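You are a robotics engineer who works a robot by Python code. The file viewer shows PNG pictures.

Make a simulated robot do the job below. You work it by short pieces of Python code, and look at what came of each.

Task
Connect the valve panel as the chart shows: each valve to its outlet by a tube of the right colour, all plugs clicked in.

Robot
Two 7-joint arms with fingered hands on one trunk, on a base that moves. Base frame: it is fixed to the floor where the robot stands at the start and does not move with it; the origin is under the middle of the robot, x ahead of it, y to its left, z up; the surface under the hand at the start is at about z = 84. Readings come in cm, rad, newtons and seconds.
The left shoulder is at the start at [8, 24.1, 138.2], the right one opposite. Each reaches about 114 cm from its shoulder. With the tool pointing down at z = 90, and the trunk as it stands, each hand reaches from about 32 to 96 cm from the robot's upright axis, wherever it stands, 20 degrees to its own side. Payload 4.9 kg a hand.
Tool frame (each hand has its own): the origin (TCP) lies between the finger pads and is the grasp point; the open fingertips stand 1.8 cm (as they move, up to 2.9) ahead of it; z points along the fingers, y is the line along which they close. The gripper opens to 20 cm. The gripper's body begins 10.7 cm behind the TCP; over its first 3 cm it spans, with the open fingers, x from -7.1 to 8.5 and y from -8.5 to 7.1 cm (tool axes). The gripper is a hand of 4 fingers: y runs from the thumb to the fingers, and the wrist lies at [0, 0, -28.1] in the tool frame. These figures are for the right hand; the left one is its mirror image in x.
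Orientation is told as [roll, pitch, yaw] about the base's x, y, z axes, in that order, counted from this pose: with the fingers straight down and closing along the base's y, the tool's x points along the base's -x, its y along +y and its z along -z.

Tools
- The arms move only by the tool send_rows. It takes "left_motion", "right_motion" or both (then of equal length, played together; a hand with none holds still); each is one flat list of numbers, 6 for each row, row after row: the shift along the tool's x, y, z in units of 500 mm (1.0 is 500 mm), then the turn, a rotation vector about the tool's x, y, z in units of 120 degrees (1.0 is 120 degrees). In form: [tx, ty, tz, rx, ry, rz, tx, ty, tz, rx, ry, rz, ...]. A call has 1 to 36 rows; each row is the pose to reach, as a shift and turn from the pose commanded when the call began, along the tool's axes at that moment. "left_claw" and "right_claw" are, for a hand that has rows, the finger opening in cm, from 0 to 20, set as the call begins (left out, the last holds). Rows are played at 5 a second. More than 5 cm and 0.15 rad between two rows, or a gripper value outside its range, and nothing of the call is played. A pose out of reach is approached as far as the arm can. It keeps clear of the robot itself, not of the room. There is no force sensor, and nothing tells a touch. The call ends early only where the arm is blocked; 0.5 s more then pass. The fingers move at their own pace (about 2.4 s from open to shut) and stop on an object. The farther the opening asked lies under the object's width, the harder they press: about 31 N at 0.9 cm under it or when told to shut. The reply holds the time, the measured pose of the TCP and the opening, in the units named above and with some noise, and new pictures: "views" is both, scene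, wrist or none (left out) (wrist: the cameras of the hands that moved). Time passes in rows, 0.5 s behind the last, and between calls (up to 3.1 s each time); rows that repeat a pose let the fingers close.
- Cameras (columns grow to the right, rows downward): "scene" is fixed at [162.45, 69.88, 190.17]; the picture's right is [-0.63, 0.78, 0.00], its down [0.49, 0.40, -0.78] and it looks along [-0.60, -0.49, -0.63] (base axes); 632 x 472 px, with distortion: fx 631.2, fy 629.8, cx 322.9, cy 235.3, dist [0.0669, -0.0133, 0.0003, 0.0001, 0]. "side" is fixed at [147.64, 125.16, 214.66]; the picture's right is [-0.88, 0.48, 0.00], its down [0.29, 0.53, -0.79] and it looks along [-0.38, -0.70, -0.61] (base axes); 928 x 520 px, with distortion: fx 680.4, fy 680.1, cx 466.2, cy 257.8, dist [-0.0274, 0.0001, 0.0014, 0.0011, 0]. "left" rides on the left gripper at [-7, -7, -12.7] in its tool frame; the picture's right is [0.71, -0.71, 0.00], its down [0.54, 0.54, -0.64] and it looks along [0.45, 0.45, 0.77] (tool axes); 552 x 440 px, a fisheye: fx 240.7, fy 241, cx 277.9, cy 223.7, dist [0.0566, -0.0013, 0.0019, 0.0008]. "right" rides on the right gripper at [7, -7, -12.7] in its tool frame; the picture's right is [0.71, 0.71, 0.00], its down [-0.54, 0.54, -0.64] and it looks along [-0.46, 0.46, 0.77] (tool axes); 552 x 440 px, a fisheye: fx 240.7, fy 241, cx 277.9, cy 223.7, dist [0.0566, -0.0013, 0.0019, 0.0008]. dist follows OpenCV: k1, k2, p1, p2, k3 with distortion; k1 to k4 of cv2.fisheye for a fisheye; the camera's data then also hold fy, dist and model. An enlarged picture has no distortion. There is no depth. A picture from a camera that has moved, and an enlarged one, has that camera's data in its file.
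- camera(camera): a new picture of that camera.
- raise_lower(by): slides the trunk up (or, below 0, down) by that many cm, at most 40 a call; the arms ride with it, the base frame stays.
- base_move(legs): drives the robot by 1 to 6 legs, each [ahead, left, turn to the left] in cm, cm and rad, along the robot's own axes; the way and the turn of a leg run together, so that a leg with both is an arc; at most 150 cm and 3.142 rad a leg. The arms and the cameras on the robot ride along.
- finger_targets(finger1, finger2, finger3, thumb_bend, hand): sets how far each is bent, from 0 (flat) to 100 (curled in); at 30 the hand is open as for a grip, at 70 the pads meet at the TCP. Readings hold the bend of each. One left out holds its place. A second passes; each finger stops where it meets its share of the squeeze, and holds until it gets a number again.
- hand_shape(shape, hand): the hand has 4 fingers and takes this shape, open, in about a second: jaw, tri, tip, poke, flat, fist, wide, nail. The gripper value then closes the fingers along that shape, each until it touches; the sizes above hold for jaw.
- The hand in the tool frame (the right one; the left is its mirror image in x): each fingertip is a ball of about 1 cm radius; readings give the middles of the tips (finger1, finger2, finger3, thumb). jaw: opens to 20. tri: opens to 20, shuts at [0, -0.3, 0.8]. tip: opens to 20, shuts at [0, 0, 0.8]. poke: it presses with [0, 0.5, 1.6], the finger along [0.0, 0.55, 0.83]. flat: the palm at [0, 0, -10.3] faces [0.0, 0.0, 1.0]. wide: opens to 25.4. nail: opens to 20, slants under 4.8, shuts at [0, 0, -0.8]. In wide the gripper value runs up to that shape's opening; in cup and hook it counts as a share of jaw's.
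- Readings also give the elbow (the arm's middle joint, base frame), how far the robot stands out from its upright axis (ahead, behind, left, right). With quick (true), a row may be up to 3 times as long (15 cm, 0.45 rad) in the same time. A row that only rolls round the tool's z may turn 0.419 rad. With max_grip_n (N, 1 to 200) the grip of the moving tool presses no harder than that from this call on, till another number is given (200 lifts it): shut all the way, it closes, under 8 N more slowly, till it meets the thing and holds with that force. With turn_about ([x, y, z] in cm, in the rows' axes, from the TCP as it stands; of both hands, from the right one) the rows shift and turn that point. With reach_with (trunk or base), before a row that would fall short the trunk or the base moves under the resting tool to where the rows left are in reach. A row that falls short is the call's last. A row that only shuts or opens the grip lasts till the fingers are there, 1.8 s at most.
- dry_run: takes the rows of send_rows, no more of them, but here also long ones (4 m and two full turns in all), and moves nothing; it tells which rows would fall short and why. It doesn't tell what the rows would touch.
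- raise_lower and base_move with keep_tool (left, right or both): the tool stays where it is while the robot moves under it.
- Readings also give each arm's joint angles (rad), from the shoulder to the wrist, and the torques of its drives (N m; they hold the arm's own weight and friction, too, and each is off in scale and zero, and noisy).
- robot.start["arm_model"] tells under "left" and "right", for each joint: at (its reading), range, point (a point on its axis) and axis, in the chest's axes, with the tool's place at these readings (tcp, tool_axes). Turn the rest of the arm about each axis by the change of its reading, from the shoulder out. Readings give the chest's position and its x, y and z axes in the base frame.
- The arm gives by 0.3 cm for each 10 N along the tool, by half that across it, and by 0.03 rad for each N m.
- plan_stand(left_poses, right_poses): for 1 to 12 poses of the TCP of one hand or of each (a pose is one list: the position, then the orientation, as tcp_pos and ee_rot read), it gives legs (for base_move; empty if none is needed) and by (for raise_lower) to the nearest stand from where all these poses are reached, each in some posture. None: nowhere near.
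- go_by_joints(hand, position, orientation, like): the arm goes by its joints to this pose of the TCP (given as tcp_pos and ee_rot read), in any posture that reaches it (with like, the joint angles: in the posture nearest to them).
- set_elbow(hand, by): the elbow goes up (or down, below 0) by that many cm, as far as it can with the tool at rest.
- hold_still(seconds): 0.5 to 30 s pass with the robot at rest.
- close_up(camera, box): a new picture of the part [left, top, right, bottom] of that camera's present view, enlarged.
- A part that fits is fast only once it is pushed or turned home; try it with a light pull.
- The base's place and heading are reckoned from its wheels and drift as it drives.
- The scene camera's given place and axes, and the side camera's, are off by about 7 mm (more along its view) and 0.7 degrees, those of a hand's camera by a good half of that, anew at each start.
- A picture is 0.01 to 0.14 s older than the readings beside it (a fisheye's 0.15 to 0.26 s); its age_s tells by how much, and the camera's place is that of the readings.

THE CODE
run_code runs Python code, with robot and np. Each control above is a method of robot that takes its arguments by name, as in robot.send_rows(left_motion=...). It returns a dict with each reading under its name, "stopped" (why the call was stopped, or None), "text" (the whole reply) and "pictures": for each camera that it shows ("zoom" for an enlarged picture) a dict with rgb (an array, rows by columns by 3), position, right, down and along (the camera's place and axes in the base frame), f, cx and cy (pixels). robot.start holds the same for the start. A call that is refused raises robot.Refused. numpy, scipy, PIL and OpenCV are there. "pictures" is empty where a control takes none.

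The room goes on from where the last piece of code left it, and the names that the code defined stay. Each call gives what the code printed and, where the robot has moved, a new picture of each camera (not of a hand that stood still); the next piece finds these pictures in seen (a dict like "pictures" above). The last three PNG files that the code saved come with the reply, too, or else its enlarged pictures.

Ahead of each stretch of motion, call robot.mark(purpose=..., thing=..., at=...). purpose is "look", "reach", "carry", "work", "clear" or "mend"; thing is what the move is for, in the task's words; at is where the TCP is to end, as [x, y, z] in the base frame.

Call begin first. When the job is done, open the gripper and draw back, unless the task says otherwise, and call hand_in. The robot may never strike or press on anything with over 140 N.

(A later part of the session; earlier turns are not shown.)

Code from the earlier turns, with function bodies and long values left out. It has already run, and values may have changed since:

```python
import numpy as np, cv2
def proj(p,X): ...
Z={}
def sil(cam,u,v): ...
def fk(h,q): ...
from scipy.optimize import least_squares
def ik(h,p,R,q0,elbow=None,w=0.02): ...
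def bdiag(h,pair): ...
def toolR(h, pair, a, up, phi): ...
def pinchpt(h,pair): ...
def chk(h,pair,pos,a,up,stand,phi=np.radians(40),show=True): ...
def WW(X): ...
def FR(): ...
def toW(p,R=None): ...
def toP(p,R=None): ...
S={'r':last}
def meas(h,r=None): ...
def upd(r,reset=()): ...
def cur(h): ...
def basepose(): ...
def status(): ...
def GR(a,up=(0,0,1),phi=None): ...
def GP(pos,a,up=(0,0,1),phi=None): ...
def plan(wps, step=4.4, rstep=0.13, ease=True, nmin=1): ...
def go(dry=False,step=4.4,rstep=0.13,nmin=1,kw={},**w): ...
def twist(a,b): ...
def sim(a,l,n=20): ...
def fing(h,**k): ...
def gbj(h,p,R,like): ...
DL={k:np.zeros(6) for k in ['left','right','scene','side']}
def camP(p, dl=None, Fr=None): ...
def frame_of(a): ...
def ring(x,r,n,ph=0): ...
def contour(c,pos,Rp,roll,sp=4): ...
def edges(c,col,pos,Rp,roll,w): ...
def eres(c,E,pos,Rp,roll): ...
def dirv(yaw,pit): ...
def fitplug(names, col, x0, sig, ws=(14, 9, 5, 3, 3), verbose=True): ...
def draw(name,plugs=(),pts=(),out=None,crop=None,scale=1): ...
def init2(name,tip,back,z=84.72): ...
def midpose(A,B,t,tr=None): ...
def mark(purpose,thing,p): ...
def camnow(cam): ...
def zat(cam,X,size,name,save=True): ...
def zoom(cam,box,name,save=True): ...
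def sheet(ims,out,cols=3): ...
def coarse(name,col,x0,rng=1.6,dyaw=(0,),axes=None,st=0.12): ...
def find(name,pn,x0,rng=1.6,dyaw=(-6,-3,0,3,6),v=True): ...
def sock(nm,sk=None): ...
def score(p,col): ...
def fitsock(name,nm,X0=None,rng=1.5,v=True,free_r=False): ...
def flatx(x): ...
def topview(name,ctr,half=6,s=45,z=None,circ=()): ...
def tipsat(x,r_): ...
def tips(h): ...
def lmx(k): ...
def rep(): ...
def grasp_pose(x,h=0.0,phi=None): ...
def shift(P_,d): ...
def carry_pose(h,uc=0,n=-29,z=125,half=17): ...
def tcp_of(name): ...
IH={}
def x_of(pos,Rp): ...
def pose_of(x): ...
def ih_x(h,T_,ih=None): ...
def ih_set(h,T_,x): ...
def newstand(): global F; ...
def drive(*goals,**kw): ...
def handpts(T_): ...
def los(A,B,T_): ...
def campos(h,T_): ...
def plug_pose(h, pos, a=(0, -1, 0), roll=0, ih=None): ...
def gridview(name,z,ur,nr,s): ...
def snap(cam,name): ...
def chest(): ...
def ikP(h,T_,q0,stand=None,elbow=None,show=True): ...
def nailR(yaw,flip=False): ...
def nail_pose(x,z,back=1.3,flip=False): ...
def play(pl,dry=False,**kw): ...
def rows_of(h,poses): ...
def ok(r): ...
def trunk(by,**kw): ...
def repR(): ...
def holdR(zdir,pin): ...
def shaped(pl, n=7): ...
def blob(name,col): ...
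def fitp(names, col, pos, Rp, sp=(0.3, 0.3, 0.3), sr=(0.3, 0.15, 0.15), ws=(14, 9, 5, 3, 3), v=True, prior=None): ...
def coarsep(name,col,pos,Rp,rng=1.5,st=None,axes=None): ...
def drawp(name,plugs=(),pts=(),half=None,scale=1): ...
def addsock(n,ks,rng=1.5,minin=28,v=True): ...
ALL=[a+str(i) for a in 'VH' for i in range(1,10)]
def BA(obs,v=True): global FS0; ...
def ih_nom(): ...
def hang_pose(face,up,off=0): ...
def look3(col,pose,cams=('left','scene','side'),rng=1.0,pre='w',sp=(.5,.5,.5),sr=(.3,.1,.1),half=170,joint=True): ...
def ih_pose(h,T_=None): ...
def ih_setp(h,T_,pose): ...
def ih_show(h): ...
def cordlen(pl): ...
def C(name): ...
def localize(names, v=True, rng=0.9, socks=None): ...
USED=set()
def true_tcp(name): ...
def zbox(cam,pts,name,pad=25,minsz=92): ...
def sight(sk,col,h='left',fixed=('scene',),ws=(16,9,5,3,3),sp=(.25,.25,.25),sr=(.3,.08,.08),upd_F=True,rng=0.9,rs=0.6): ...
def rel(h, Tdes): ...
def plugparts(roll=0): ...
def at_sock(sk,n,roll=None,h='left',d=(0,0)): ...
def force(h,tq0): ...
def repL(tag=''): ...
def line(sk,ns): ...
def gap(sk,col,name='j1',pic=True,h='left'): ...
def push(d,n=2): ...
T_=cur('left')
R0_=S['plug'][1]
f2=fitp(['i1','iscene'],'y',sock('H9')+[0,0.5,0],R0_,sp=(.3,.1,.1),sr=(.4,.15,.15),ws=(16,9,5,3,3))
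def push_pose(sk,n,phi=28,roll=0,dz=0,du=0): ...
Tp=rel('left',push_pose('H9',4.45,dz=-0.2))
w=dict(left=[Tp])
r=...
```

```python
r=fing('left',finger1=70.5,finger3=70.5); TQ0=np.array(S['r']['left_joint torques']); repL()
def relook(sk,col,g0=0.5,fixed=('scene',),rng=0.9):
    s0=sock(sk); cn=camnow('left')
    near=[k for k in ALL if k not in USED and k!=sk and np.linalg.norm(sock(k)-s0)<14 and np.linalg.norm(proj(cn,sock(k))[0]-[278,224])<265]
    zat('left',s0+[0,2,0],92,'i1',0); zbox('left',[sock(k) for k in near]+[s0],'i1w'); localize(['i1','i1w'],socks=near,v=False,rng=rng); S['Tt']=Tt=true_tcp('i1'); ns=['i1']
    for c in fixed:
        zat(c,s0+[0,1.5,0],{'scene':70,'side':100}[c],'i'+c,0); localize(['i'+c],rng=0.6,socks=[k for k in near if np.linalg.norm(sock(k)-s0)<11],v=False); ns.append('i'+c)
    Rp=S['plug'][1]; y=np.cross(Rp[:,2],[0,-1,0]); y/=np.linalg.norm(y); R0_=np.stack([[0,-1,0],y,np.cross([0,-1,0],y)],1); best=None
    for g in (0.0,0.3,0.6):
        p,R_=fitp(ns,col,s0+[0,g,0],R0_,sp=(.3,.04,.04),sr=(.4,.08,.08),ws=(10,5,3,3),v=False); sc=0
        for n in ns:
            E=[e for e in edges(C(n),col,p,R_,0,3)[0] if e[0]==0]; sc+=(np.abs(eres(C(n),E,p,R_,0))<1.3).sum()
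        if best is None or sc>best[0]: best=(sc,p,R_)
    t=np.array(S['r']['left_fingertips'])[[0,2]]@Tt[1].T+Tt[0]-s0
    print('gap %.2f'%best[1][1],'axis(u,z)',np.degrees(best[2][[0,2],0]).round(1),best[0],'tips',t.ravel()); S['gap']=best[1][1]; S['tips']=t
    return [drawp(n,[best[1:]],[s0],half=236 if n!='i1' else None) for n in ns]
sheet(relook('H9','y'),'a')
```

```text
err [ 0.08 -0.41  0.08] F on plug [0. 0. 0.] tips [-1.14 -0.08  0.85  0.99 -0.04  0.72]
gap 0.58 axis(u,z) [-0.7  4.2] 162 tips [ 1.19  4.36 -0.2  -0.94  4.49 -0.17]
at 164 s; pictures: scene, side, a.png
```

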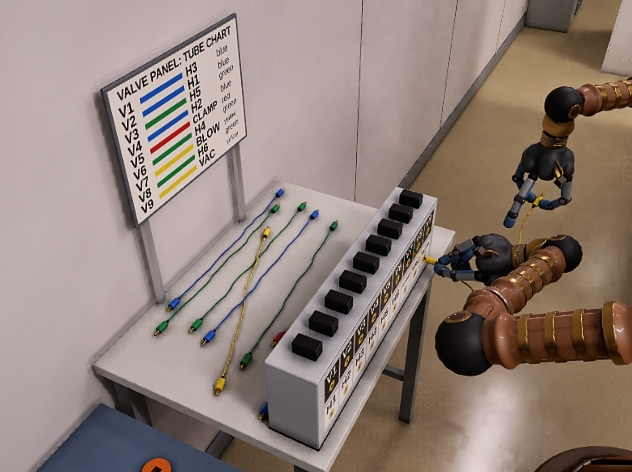

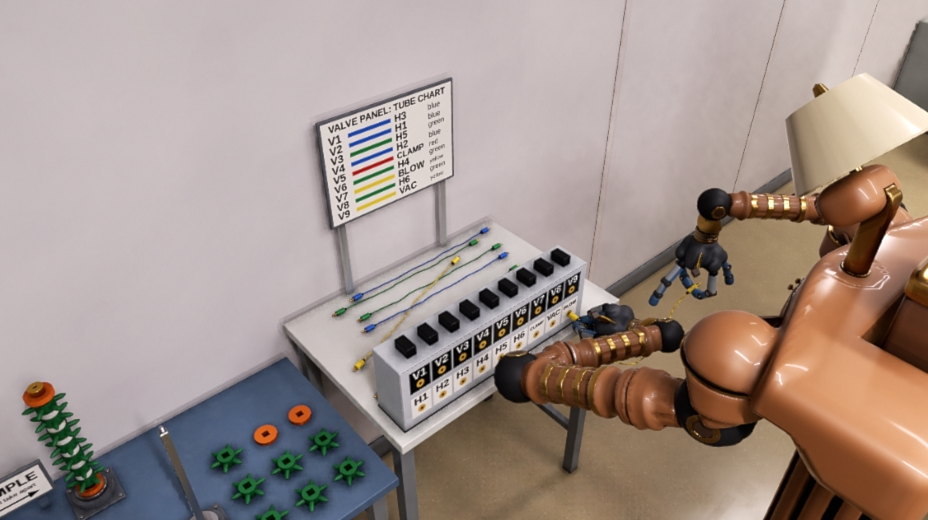

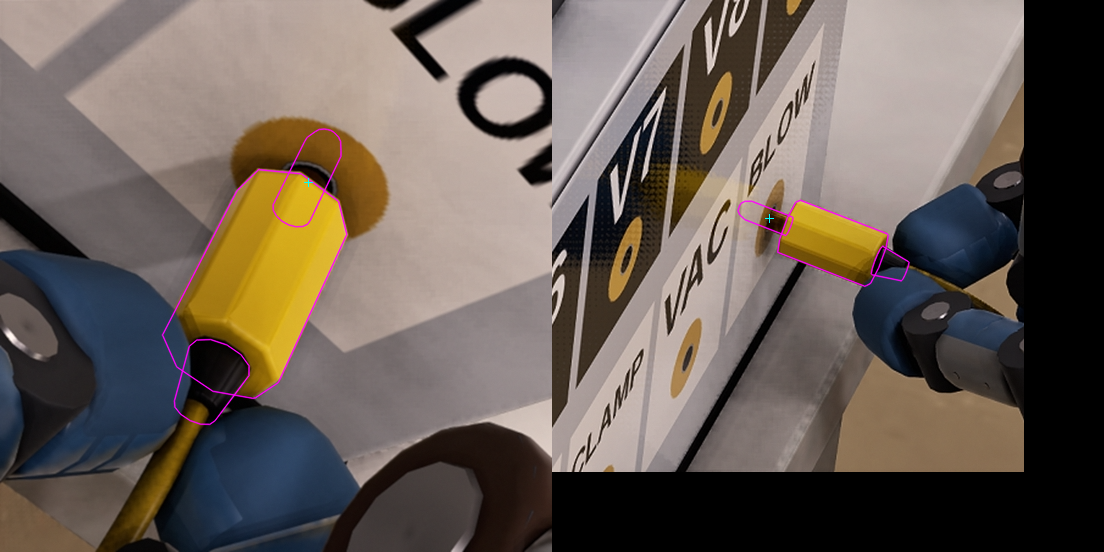

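```python
def nudge(d,n=2,h='left'):
    T_=cur(h); play({h:[shift(T_,np.array(d,float)*(i+1)/n) for i in range(n)]})
ims=[]
for d in ([-0.1,-0.8,0.15],[0,-0.4,0.06],[0,-0.4,0.06]):
    nudge(d); repL(); ims+=relook('H9','y')
    if S['gap']<0.15: break
sheet(ims,'a',2)
```

```text
err [-0.   -0.13  0.1 ] F on plug [-0. -7.  1.] tips [-1.09 -0.02  0.79  0.98 -0.03  0.9 ]
gap 0.53 axis(u,z) [ 1.7 -2.1] 145 tips [ 0.89  3.93  0.03 -1.18  3.83 -0.01]
 err [ 0.03 -0.06 -0.04] F on plug [-1. -7.  2.] tips [-1.11  0.39  0.91  0.88  0.45  0.91]
gap 0.05 axis(u,z) [-4.4 -9.3] 76 tips [ 1.07  3.62 -0.43 -0.92  3.65 -0.48]
at 167 s; pictures: scene, left, side, a.png
```

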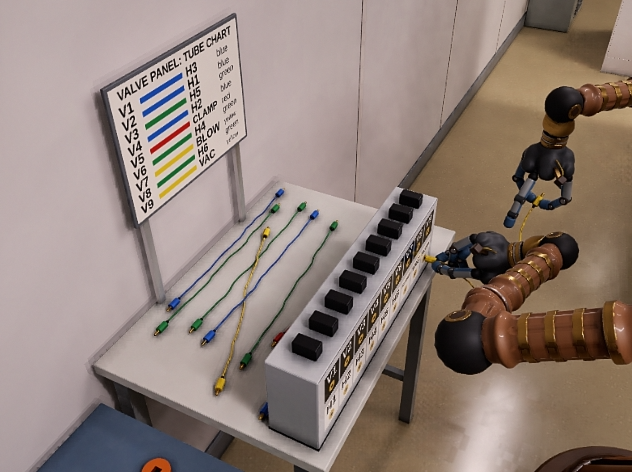

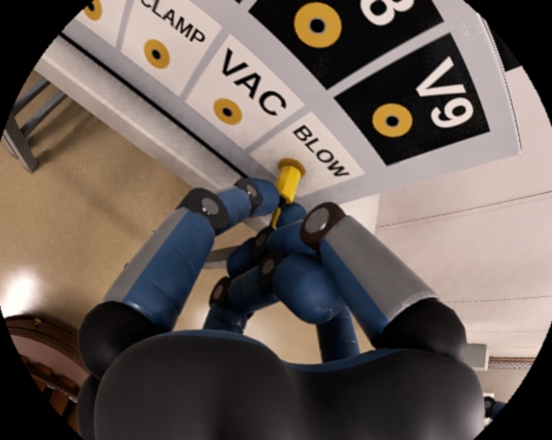

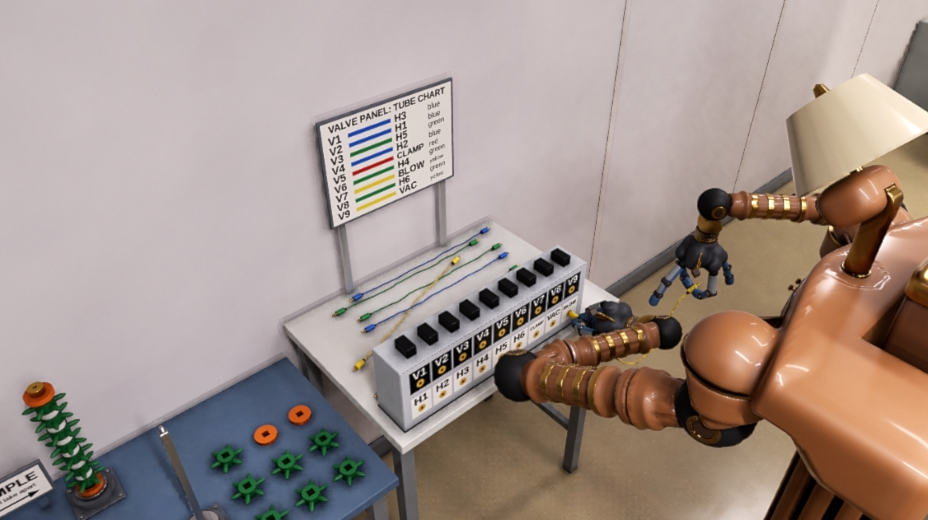

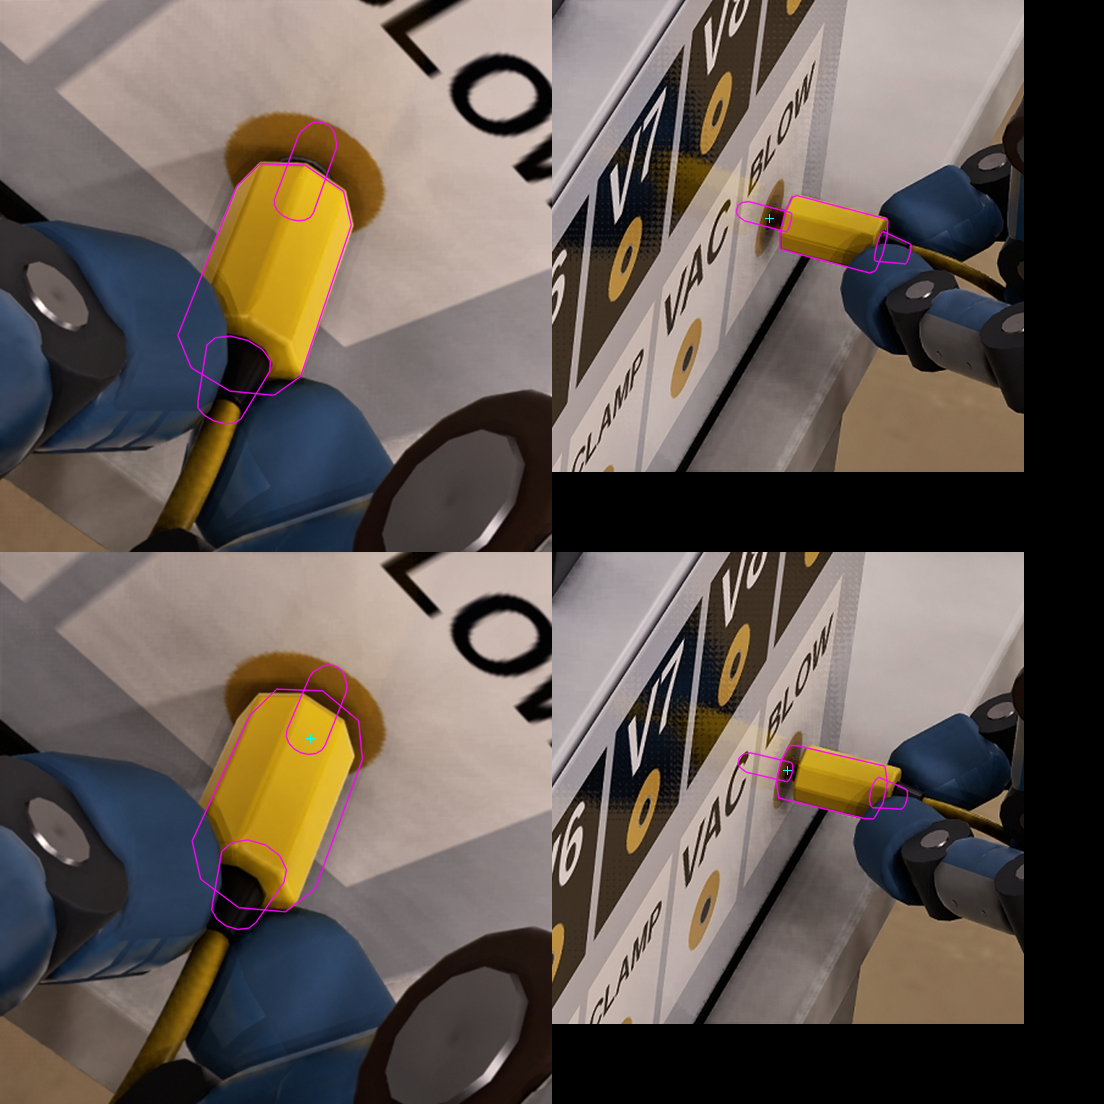

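```python
fing('left',finger1=68,finger3=68)
T_=cur('left'); Tn=push_pose('H9',4.75,phi=3,dz=-0.32,du=0.05)
w=dict(left=[shift(T_,[0,0.7,-0.15]),Tn]); r=go(dry=True,**w)
if ok(r):
    go(step=1.5,**w); r=fing('left',finger1=70.3,finger3=70.3); TQ0=np.array(S['r']['left_joint torques']); repL(); status()
```

```text
rows 5 every row is in reach
 err [ 0.13 -0.23  0.17] F on plug [0. 0. 0.] tips [-1.04  0.01  0.88  1.06  0.05  0.83]
t 172.0 base [-14.1   67.85] -89.8 chest z 130.16
left tcp [-25.39   5.41  88.95] err [ 0.13 -0.23  0.17] [0.03 0.   0.03] elbow [ 12.23  23.18 105.13] q [ 0.14  1.02 -2.1   1.82 -0.54 -1.9  -1.24] bend [69.0, 100.0, 69.0, 93.0]
right tcp [-52.27  20.08  95.08] err [-0.27  0.08  0.08] [-0.13 -0.01  0.12] elbow [-81.18  50.08 122.18] q [ 1.44  1.4  -1.66  2.32  1.37 -1.63  1.23] bend [23.0, 73.0, 23.0, 62.0]
at 172 s; pictures: scene, left, side
```

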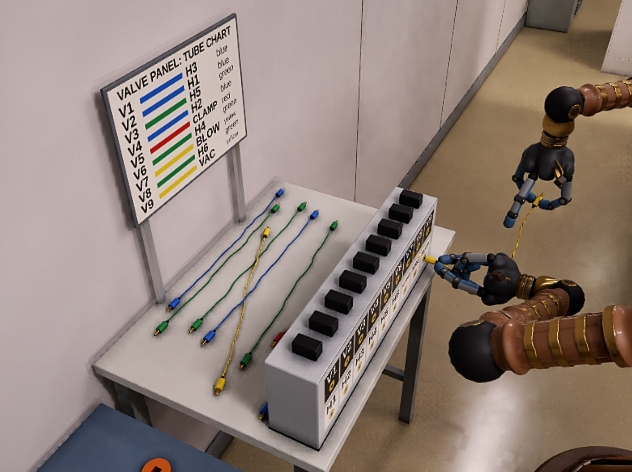

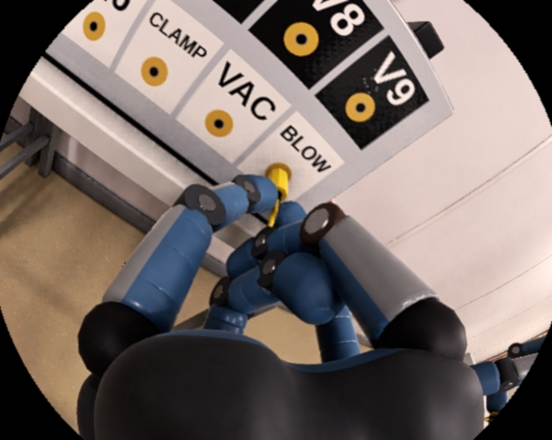

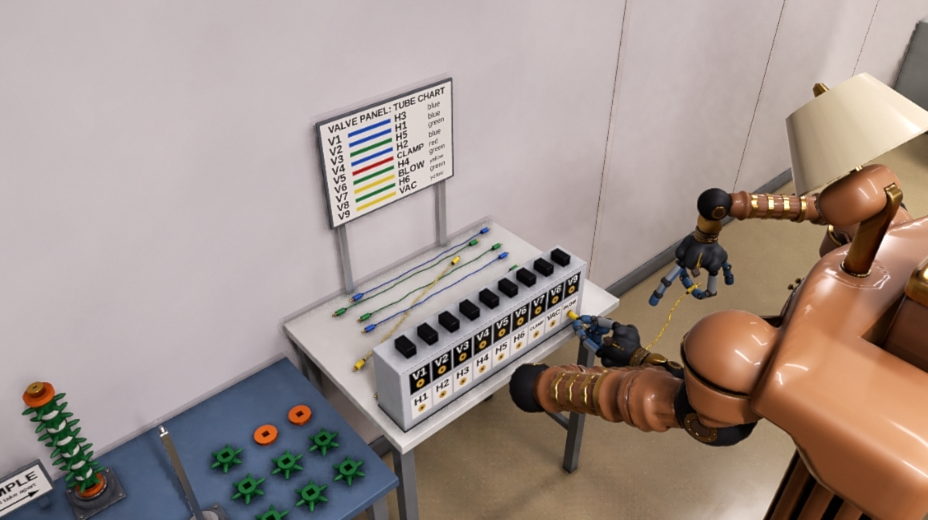

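```python
def localize(names,v=True,rng=0.9,socks=None):
    cam=Z[names[0]]['cam']; obs=[]; hand=cam in('left','right')
    for n in names[1:]:
        for k in ('position','right','down','along'): Z[n][k]=Z[names[0]][k]
    for n in names:
        Z[n].pop('dl',None); c=C(n); Hh,Ww=c['rgb'].shape[:2]
        for k in (socks or ALL):
            if k in USED or (sock(k)-c['position'])@c['along']<3: continue
            u=proj(c,sock(k))[0]
            if 10<u[0]<Ww-10 and 10<u[1]<Hh-10:
                r=fitsock(n,k,rng=rng,v=False)
                if r and r[1]>=(30 if hand else 24): obs.append((n,k,proj(c,r[0])[0],r[1]))
    if not obs: print(cam,'no sockets'); return None
    sig=np.r_[[0.5]*3,[0.003]*3] if hand else np.r_[[0.05]*3,[1e-5]*3]
    while True:
        def f(d): return np.concatenate([(proj(camP(Z[n],DL[cam]+d),sock(k))[0]-u)/(0.6*(60/m)**2) for n,k,u,m in obs]+[d/sig])
        s=least_squares(f,np.zeros(6),x_scale=sig,loss='soft_l1',f_scale=2); e=np.abs(s.fun[:-6]).reshape(-1,2).max(1)
        if e.max()<3 or len(obs)<3: break
        obs.pop(int(np.argmax(e)))
    c0=camP(Z[names[0]])['position']
    for n in names: Z[n]['dl']=s.x
    sh=C(names[0])['position']-c0
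    if v or e.max()>3 or (hand and len(set(o[1] for o in obs))<2): print(cam,[(k,m) for n,k,u,m in obs],'shift',sh,'rot',np.degrees(s.x[3:]),'res %.1f'%e.max())
    return obs,sh
sheet(relook('H9','y')+[drawp('i1w',[],[sock(k) for k in ALL])],'a')
```

```text
gap 0.38 axis(u,z) [-0.7 -0.6] 122 tips [ 1.07  4.38 -0.01 -1.03  4.43 -0.04]
at 178 s; pictures: a.png
```

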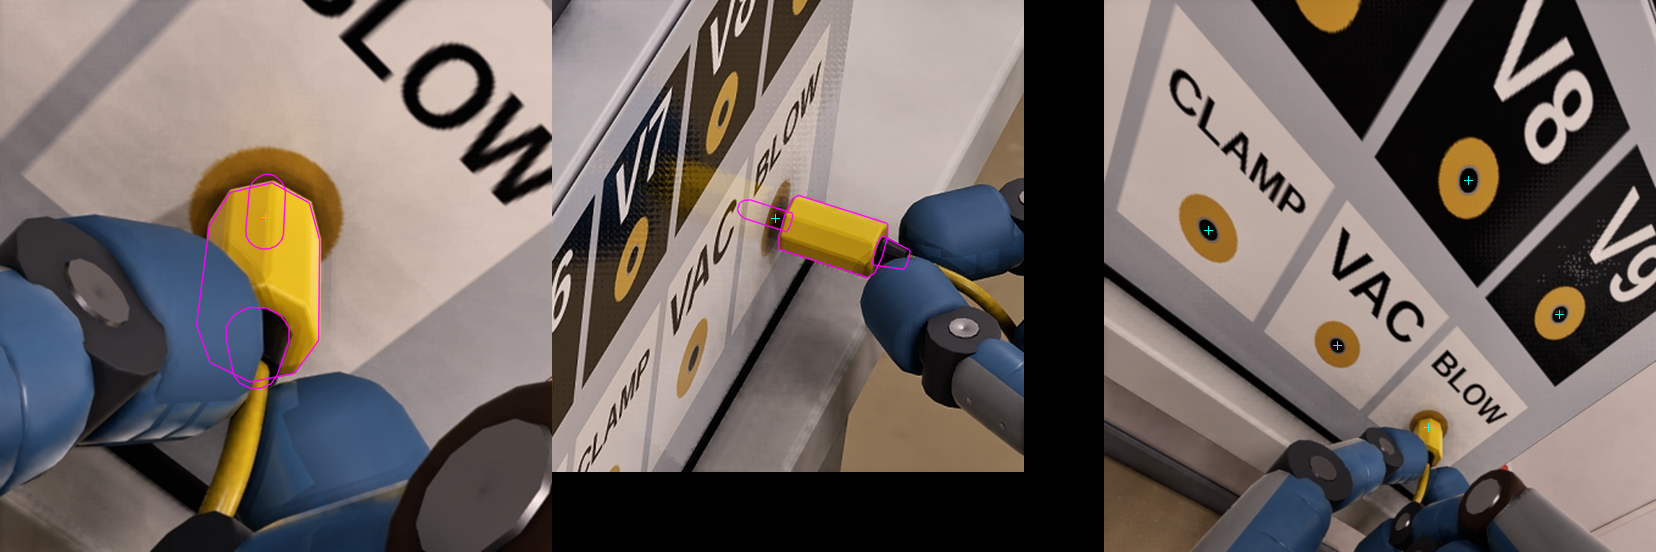

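```python
ims=[]
for d in (0.9,0.35,0.35):
    nudge([0,-d,0]); repL(); ims+=relook('H9','y')
    if S['gap']<0.06 and d<0.5: break
sheet(ims,'a',2)
```

```text
err [ 0.04  0.01 -0.  ] F on plug [-0. -6.  1.] tips [-1.18  0.06  0.74  1.06 -0.06  0.82]
gap 0.41 axis(u,z) [-1.3 -0.8] 103 tips [ 1.15  3.99 -0.12 -1.09  3.9  -0.01]
 err [0.05 0.06 0.1 ] F on plug [-1. -8.  0.] tips [-1.09  0.13  0.86  0.99  0.15  0.88]
gap -0.12 axis(u,z) [1.6 2.7] 105 tips [ 0.97  3.57 -0.19 -1.11  3.55 -0.21]
at 185 s; pictures: scene, left, side, a.png
```

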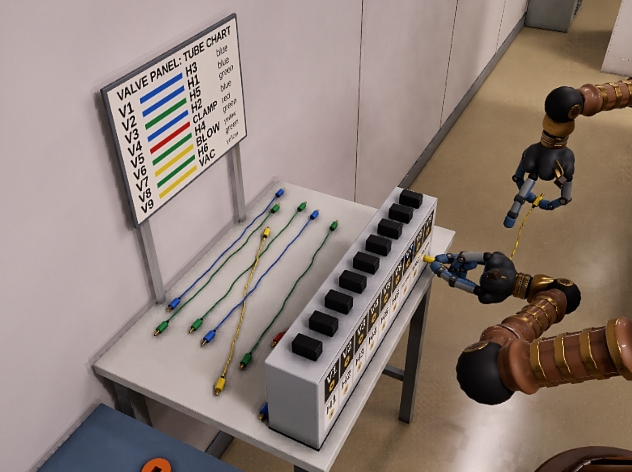

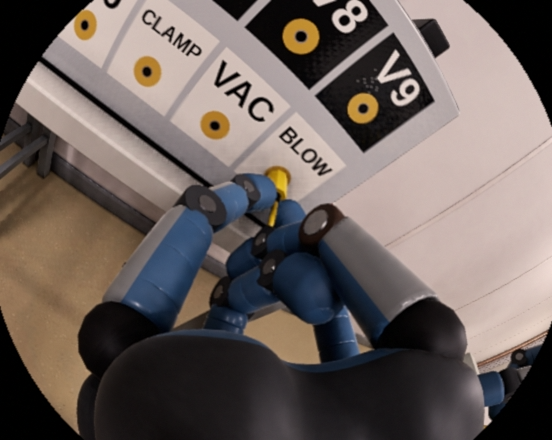

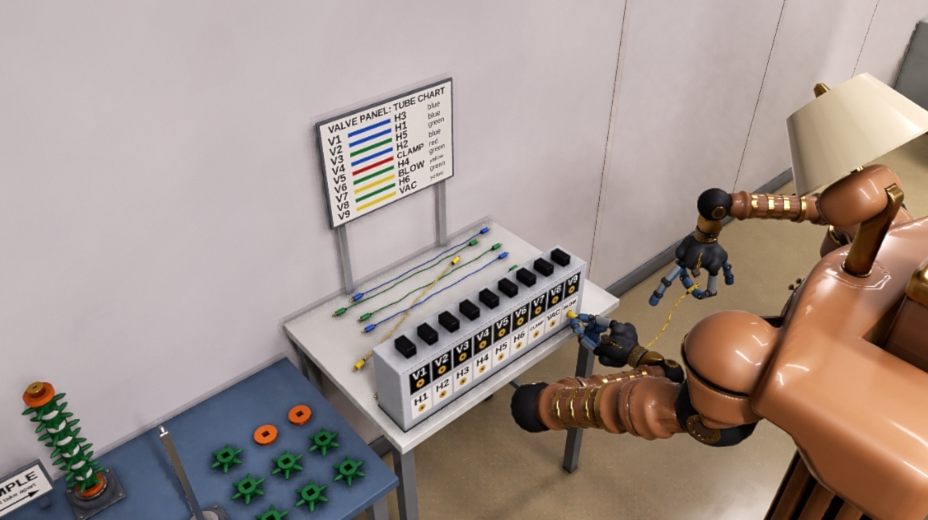

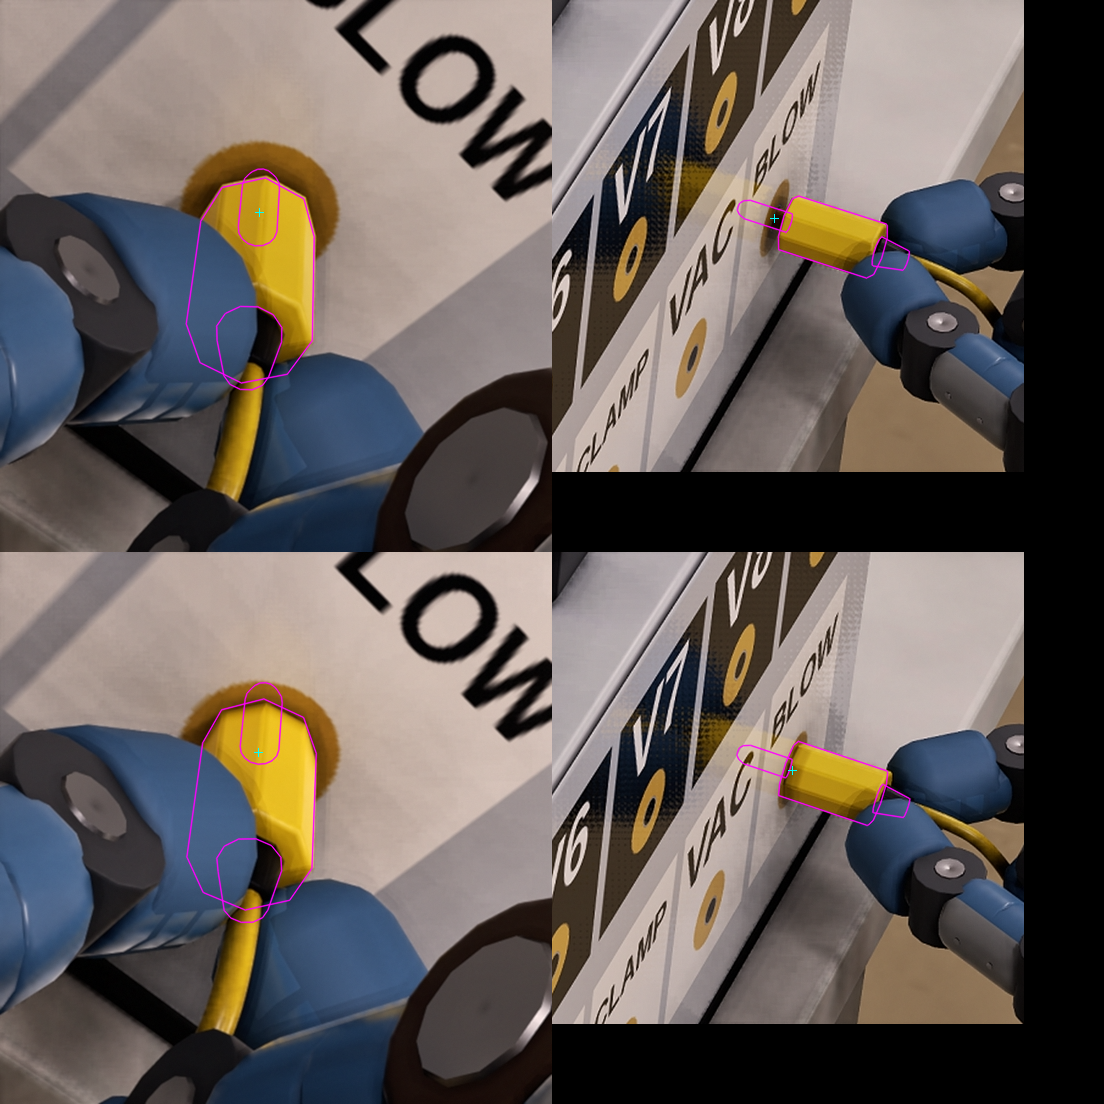

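```python
nudge([0,-0.35,0]); repL(); ims=relook('H9','y'); status()
zat('scene',sock('H9')+[0,1,0],40,'j2',0); sheet(ims+[Z['j2']['rgb']],'a',3)
```

```text
err [ 0.06  0.24 -0.  ] F on plug [ -2. -12.  -1.] tips [-1.11 -0.03  0.86  1.07  0.03  0.74]
gap -0.12 axis(u,z) [2.6 2.5] 106 tips [ 1.14  3.27 -0.06 -1.04  3.39 -0.11]
t 185.8 base [-14.1   67.87] -89.8 chest z 130.27
left tcp [-25.46   4.28  88.78] err [ 0.06  0.24 -0.  ] [ 0.08  0.11 -0.14] elbow [ 14.57  26.54 100.59] q [ 0.24  0.89 -2.01  1.8  -0.68 -1.78 -1.37] bend [70.0, 100.0, 70.0, 93.0]
right tcp [-52.25  20.12  95.11] err [-0.25  0.12  0.11] [-0.18  0.01  0.12] elbow [-80.79  50.25 121.84] q [ 1.44  1.39 -1.66  2.31  1.37 -1.63  1.23] bend [23.0, 73.0, 23.0, 62.0]
at 186 s; pictures: scene, side, a.png
```

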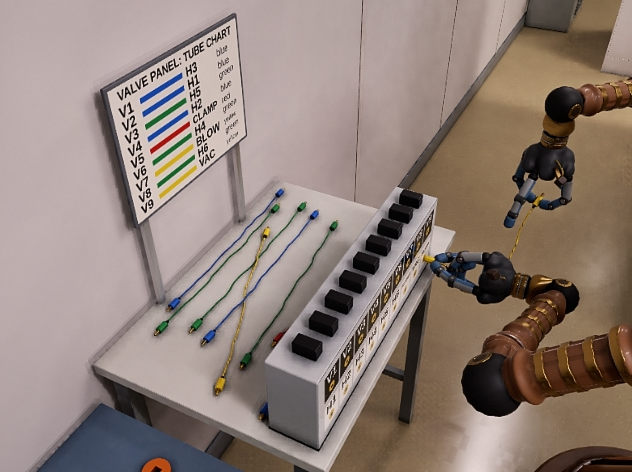

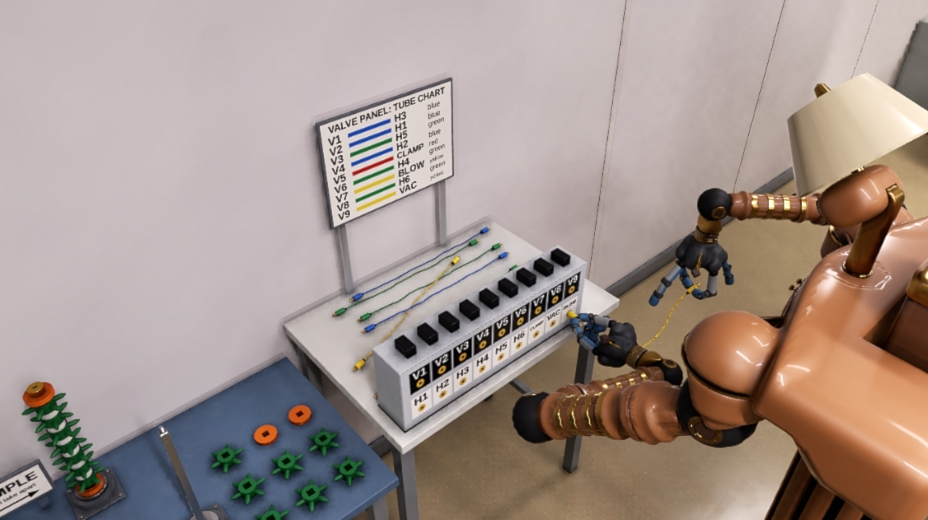

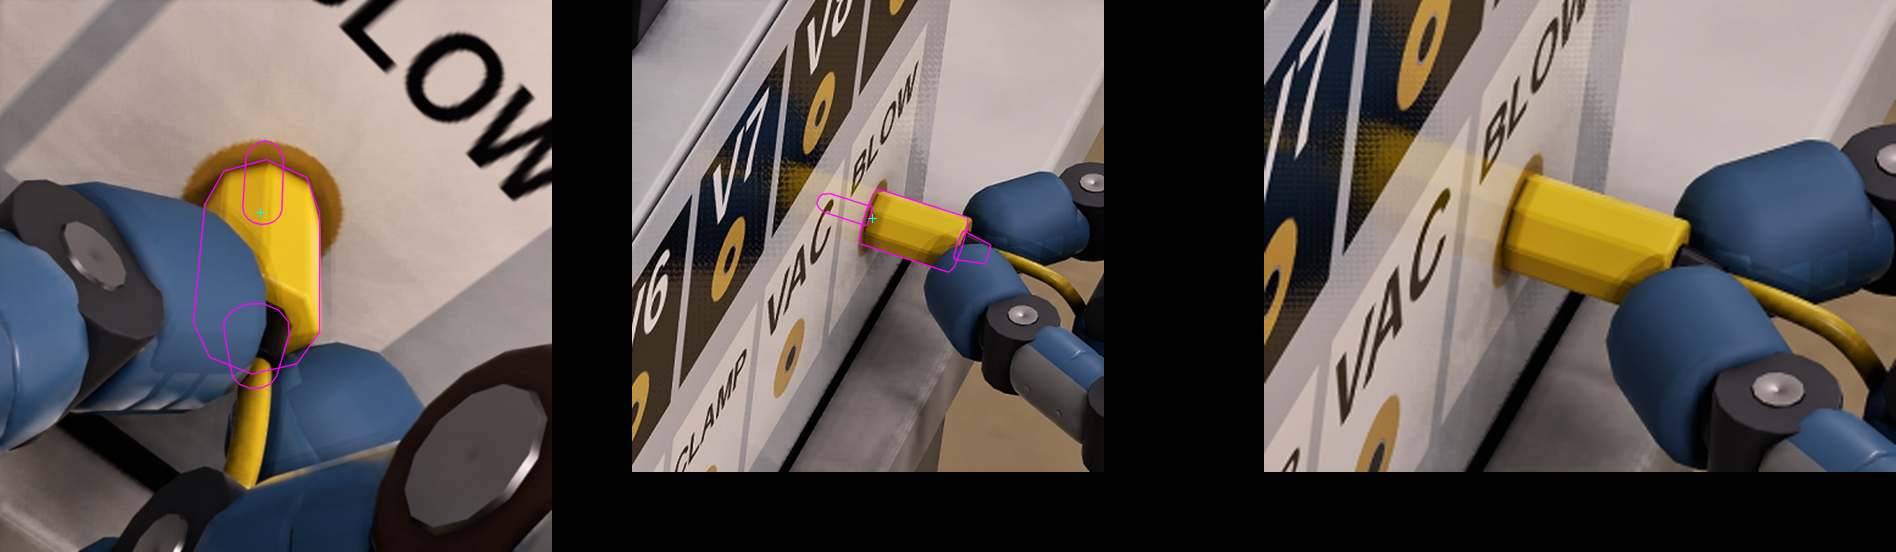

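```python
nudge([0,0.5,0]); fing('left',finger1=64,finger3=64)
nudge([0,-1.85,0],3); fing('left',finger1=70,finger3=70); upd(robot.hold_still(seconds=0.5)); TQ0=np.array(S['r']['left_joint torques']); repL()
nudge([0,0.35,0]); repL(); ims=relook('H9','y')
nudge([0,0.2,0],1); repL(); ims+=relook('H9','y')
sheet(ims,'a',2)
```

```text
err [0.15 0.18 0.12] F on plug [0. 0. 0.] tips [-1.27  0.02  1.02  1.47  0.08  1.05]
 err [ 0.15 -0.13  0.1 ] F on plug [-0.  6. -0.] tips [-1.26  0.05  1.1   1.47  0.08  1.05]
gap -0.08 axis(u,z) [2.3 0.8] 110 tips [ 1.26  1.67 -0.22 -1.47  1.72 -0.25]
 err [ 0.14 -0.26  0.12] F on plug [ 1. 12.  1.] tips [-1.31  0.11  1.15  1.61  0.1   1.07]
gap -0.08 axis(u,z) [1.9 0.4] 108 tips [ 1.35  1.68 -0.13 -1.57  1.75 -0.11]
at 196 s; pictures: scene, left, side, a.png
```

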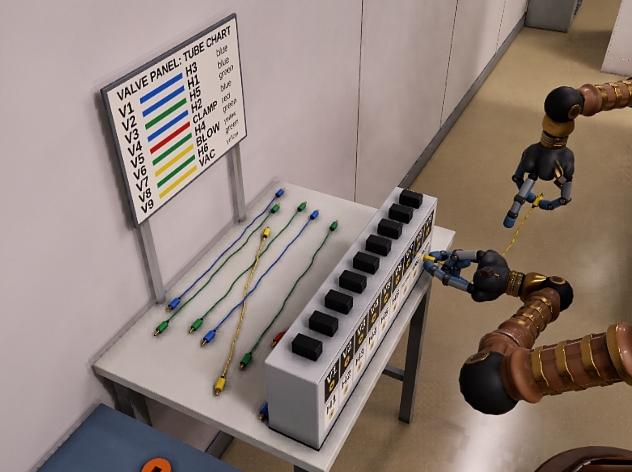

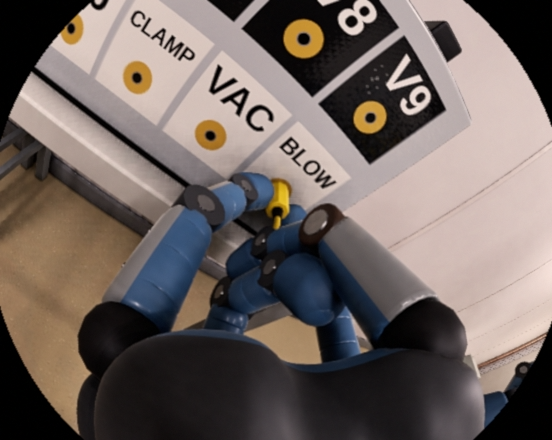

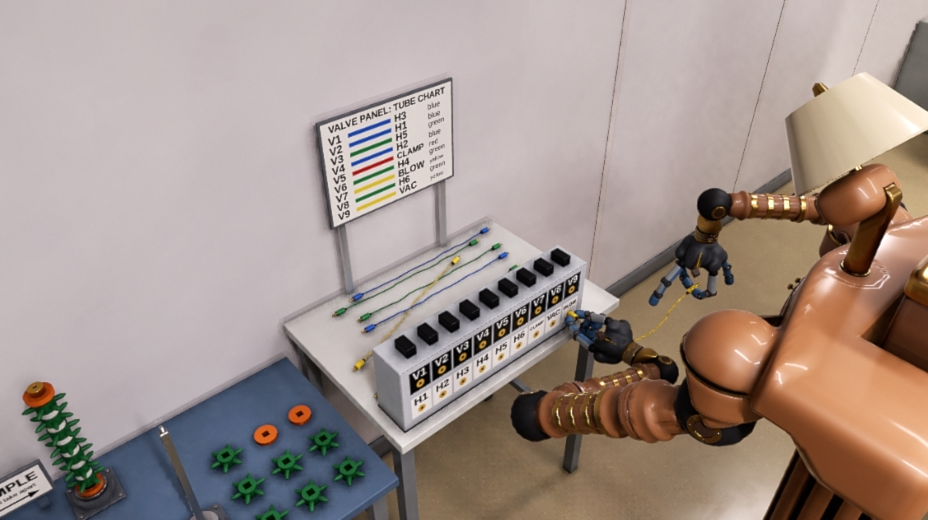

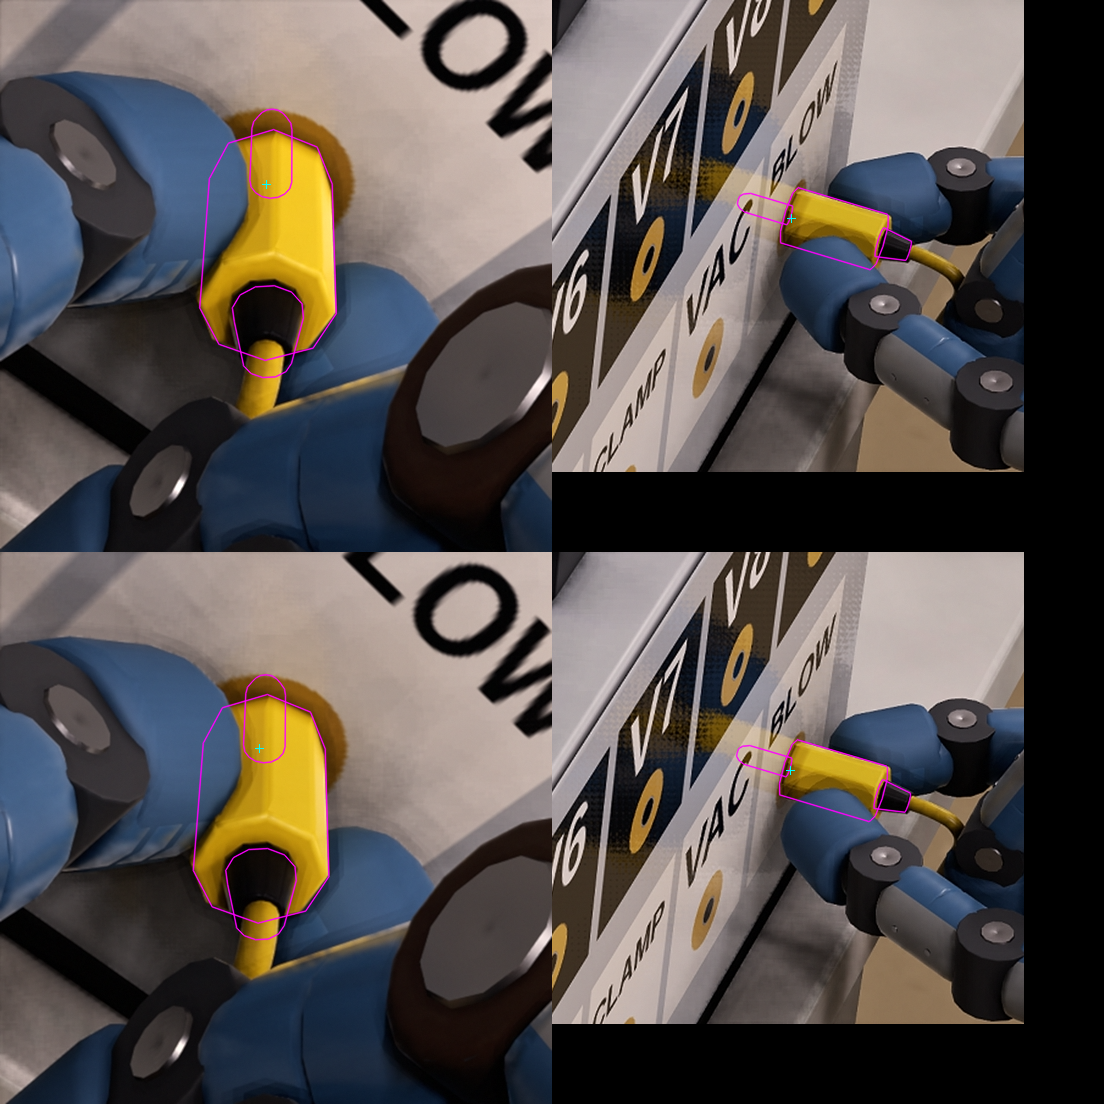

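```python
USED.add('H9')
mark('clear','yellow plug in BLOW',sock('H9')+[8,14,2])
nudge([0,-0.3,0],1); fing('left',finger1=58,finger3=58)
L0=cur('left'); B=cur('right')
HANG=sock('H9')+[0,7.2,-49.5]
Lw=hang_pose(HANG+[0,0,22],[0.85,0.53,0],15)
L1=shift(L0,[1,6,1.5])
Rrel=(HANG+[-4.3,0.5,6.0+10],holdR([0.35,-0.62,-0.70],[-0.9,-0.05,-0.42]))
w=dict(left=[L1,shift(midpose(L1,Lw,0.45),[3,4,2]),Lw],right=[shift(B,[1,0,-2]),(np.array([-41,19,76.]),midpose(B,Rrel,0.5)[1]),(Rrel[0]+[0,3,0],Rrel[1])])
pl=plan(w); r=play(pl,dry=True)
print([round(float(np.linalg.norm(p-sock('H9'))),0) for p,_ in pl['right']])
if ok(r): play(pl); status()
```

```text
rows 25 every row is in reach
[33.0, 33.0, 31.0, 30.0, 29.0, 29.0, 29.0, 28.0, 28.0, 28.0, 28.0, 28.0, 28.0, 28.0, 29.0, 29.0, 30.0, 30.0, 31.0, 32.0, 32.0, 33.0, 34.0, 35.0, 35.0]
t 204.7 base [-14.1   67.85] -89.8 chest z 130.21
left tcp [-12.32  15.33  63.86] err [-0.07 -0.18 -0.01] [ 0.16 -0.04  0.24] elbow [34.15 55.71 92.75] q [ 1.51  0.64 -2.32  1.84  0.74 -0.53 -0.36] bend [57.0, 100.0, 57.0, 92.0]
right tcp [-29.95  10.65  55.69] err [-0.08 -0.05  0.13] [ 0.06 -0.21  0.35] elbow [-63.34  57.66  93.21] q [ 1.6   0.66 -2.38  1.69  0.14 -0.45  1.06] bend [23.0, 73.0, 23.0, 62.0]
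at 205 s; pictures: scene, right, left, side
```

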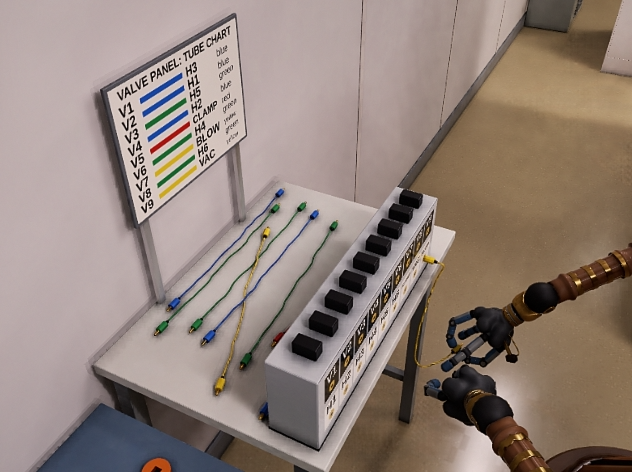

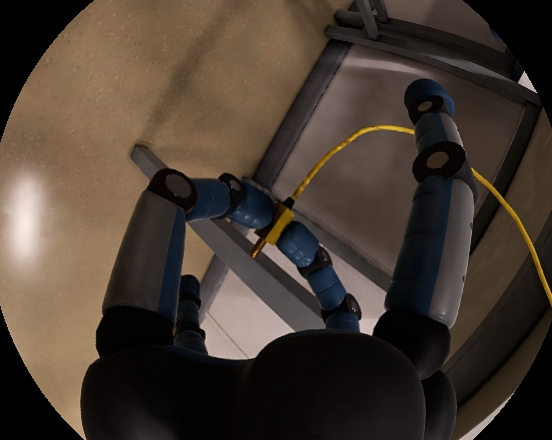

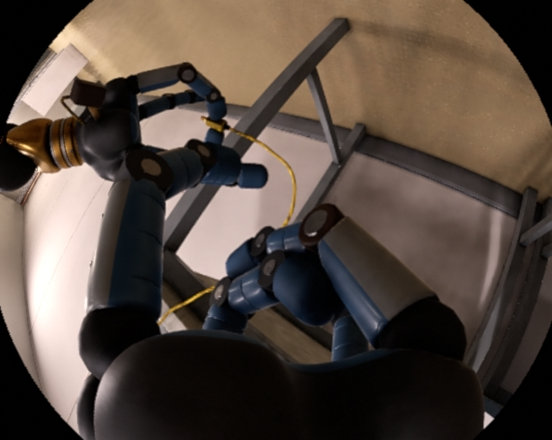

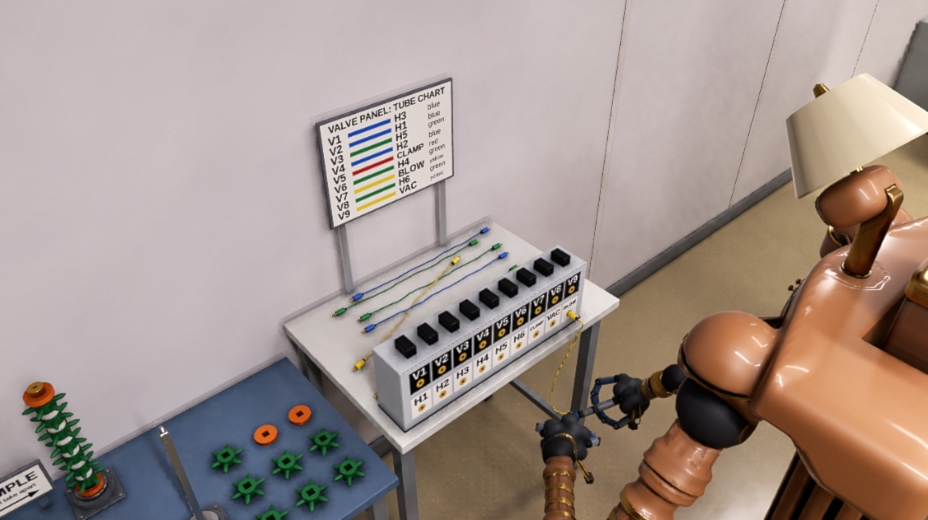

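```python
mark('carry','other plug of the yellow tube',HANG+[-4,3,5])
trunk(-11); status()
zat('scene',HANG+[0,0,10],140,'a'); zat('left',HANG+[0,0,8],200,'b')
```

```text
t 206.6 base [-14.1   67.85] -89.8 chest z 119.28
left tcp [-12.24  15.42  53.06] err [0. 0. 0.] [0. 0. 0.] elbow [34.16 55.71 81.45] q [ 1.52  0.64 -2.32  1.84  0.74 -0.53 -0.36] bend [57.0, 100.0, 57.0, 92.0]
right tcp [-29.98  10.89  44.66] err [0. 0. 0.] [0. 0. 0.] elbow [-63.25  57.76  82.04] q [ 1.6   0.67 -2.38  1.69  0.14 -0.45  1.07] bend [23.0, 74.0, 23.0, 63.0]
at 208 s; pictures: scene, right, left, side, a.png, b.png
```

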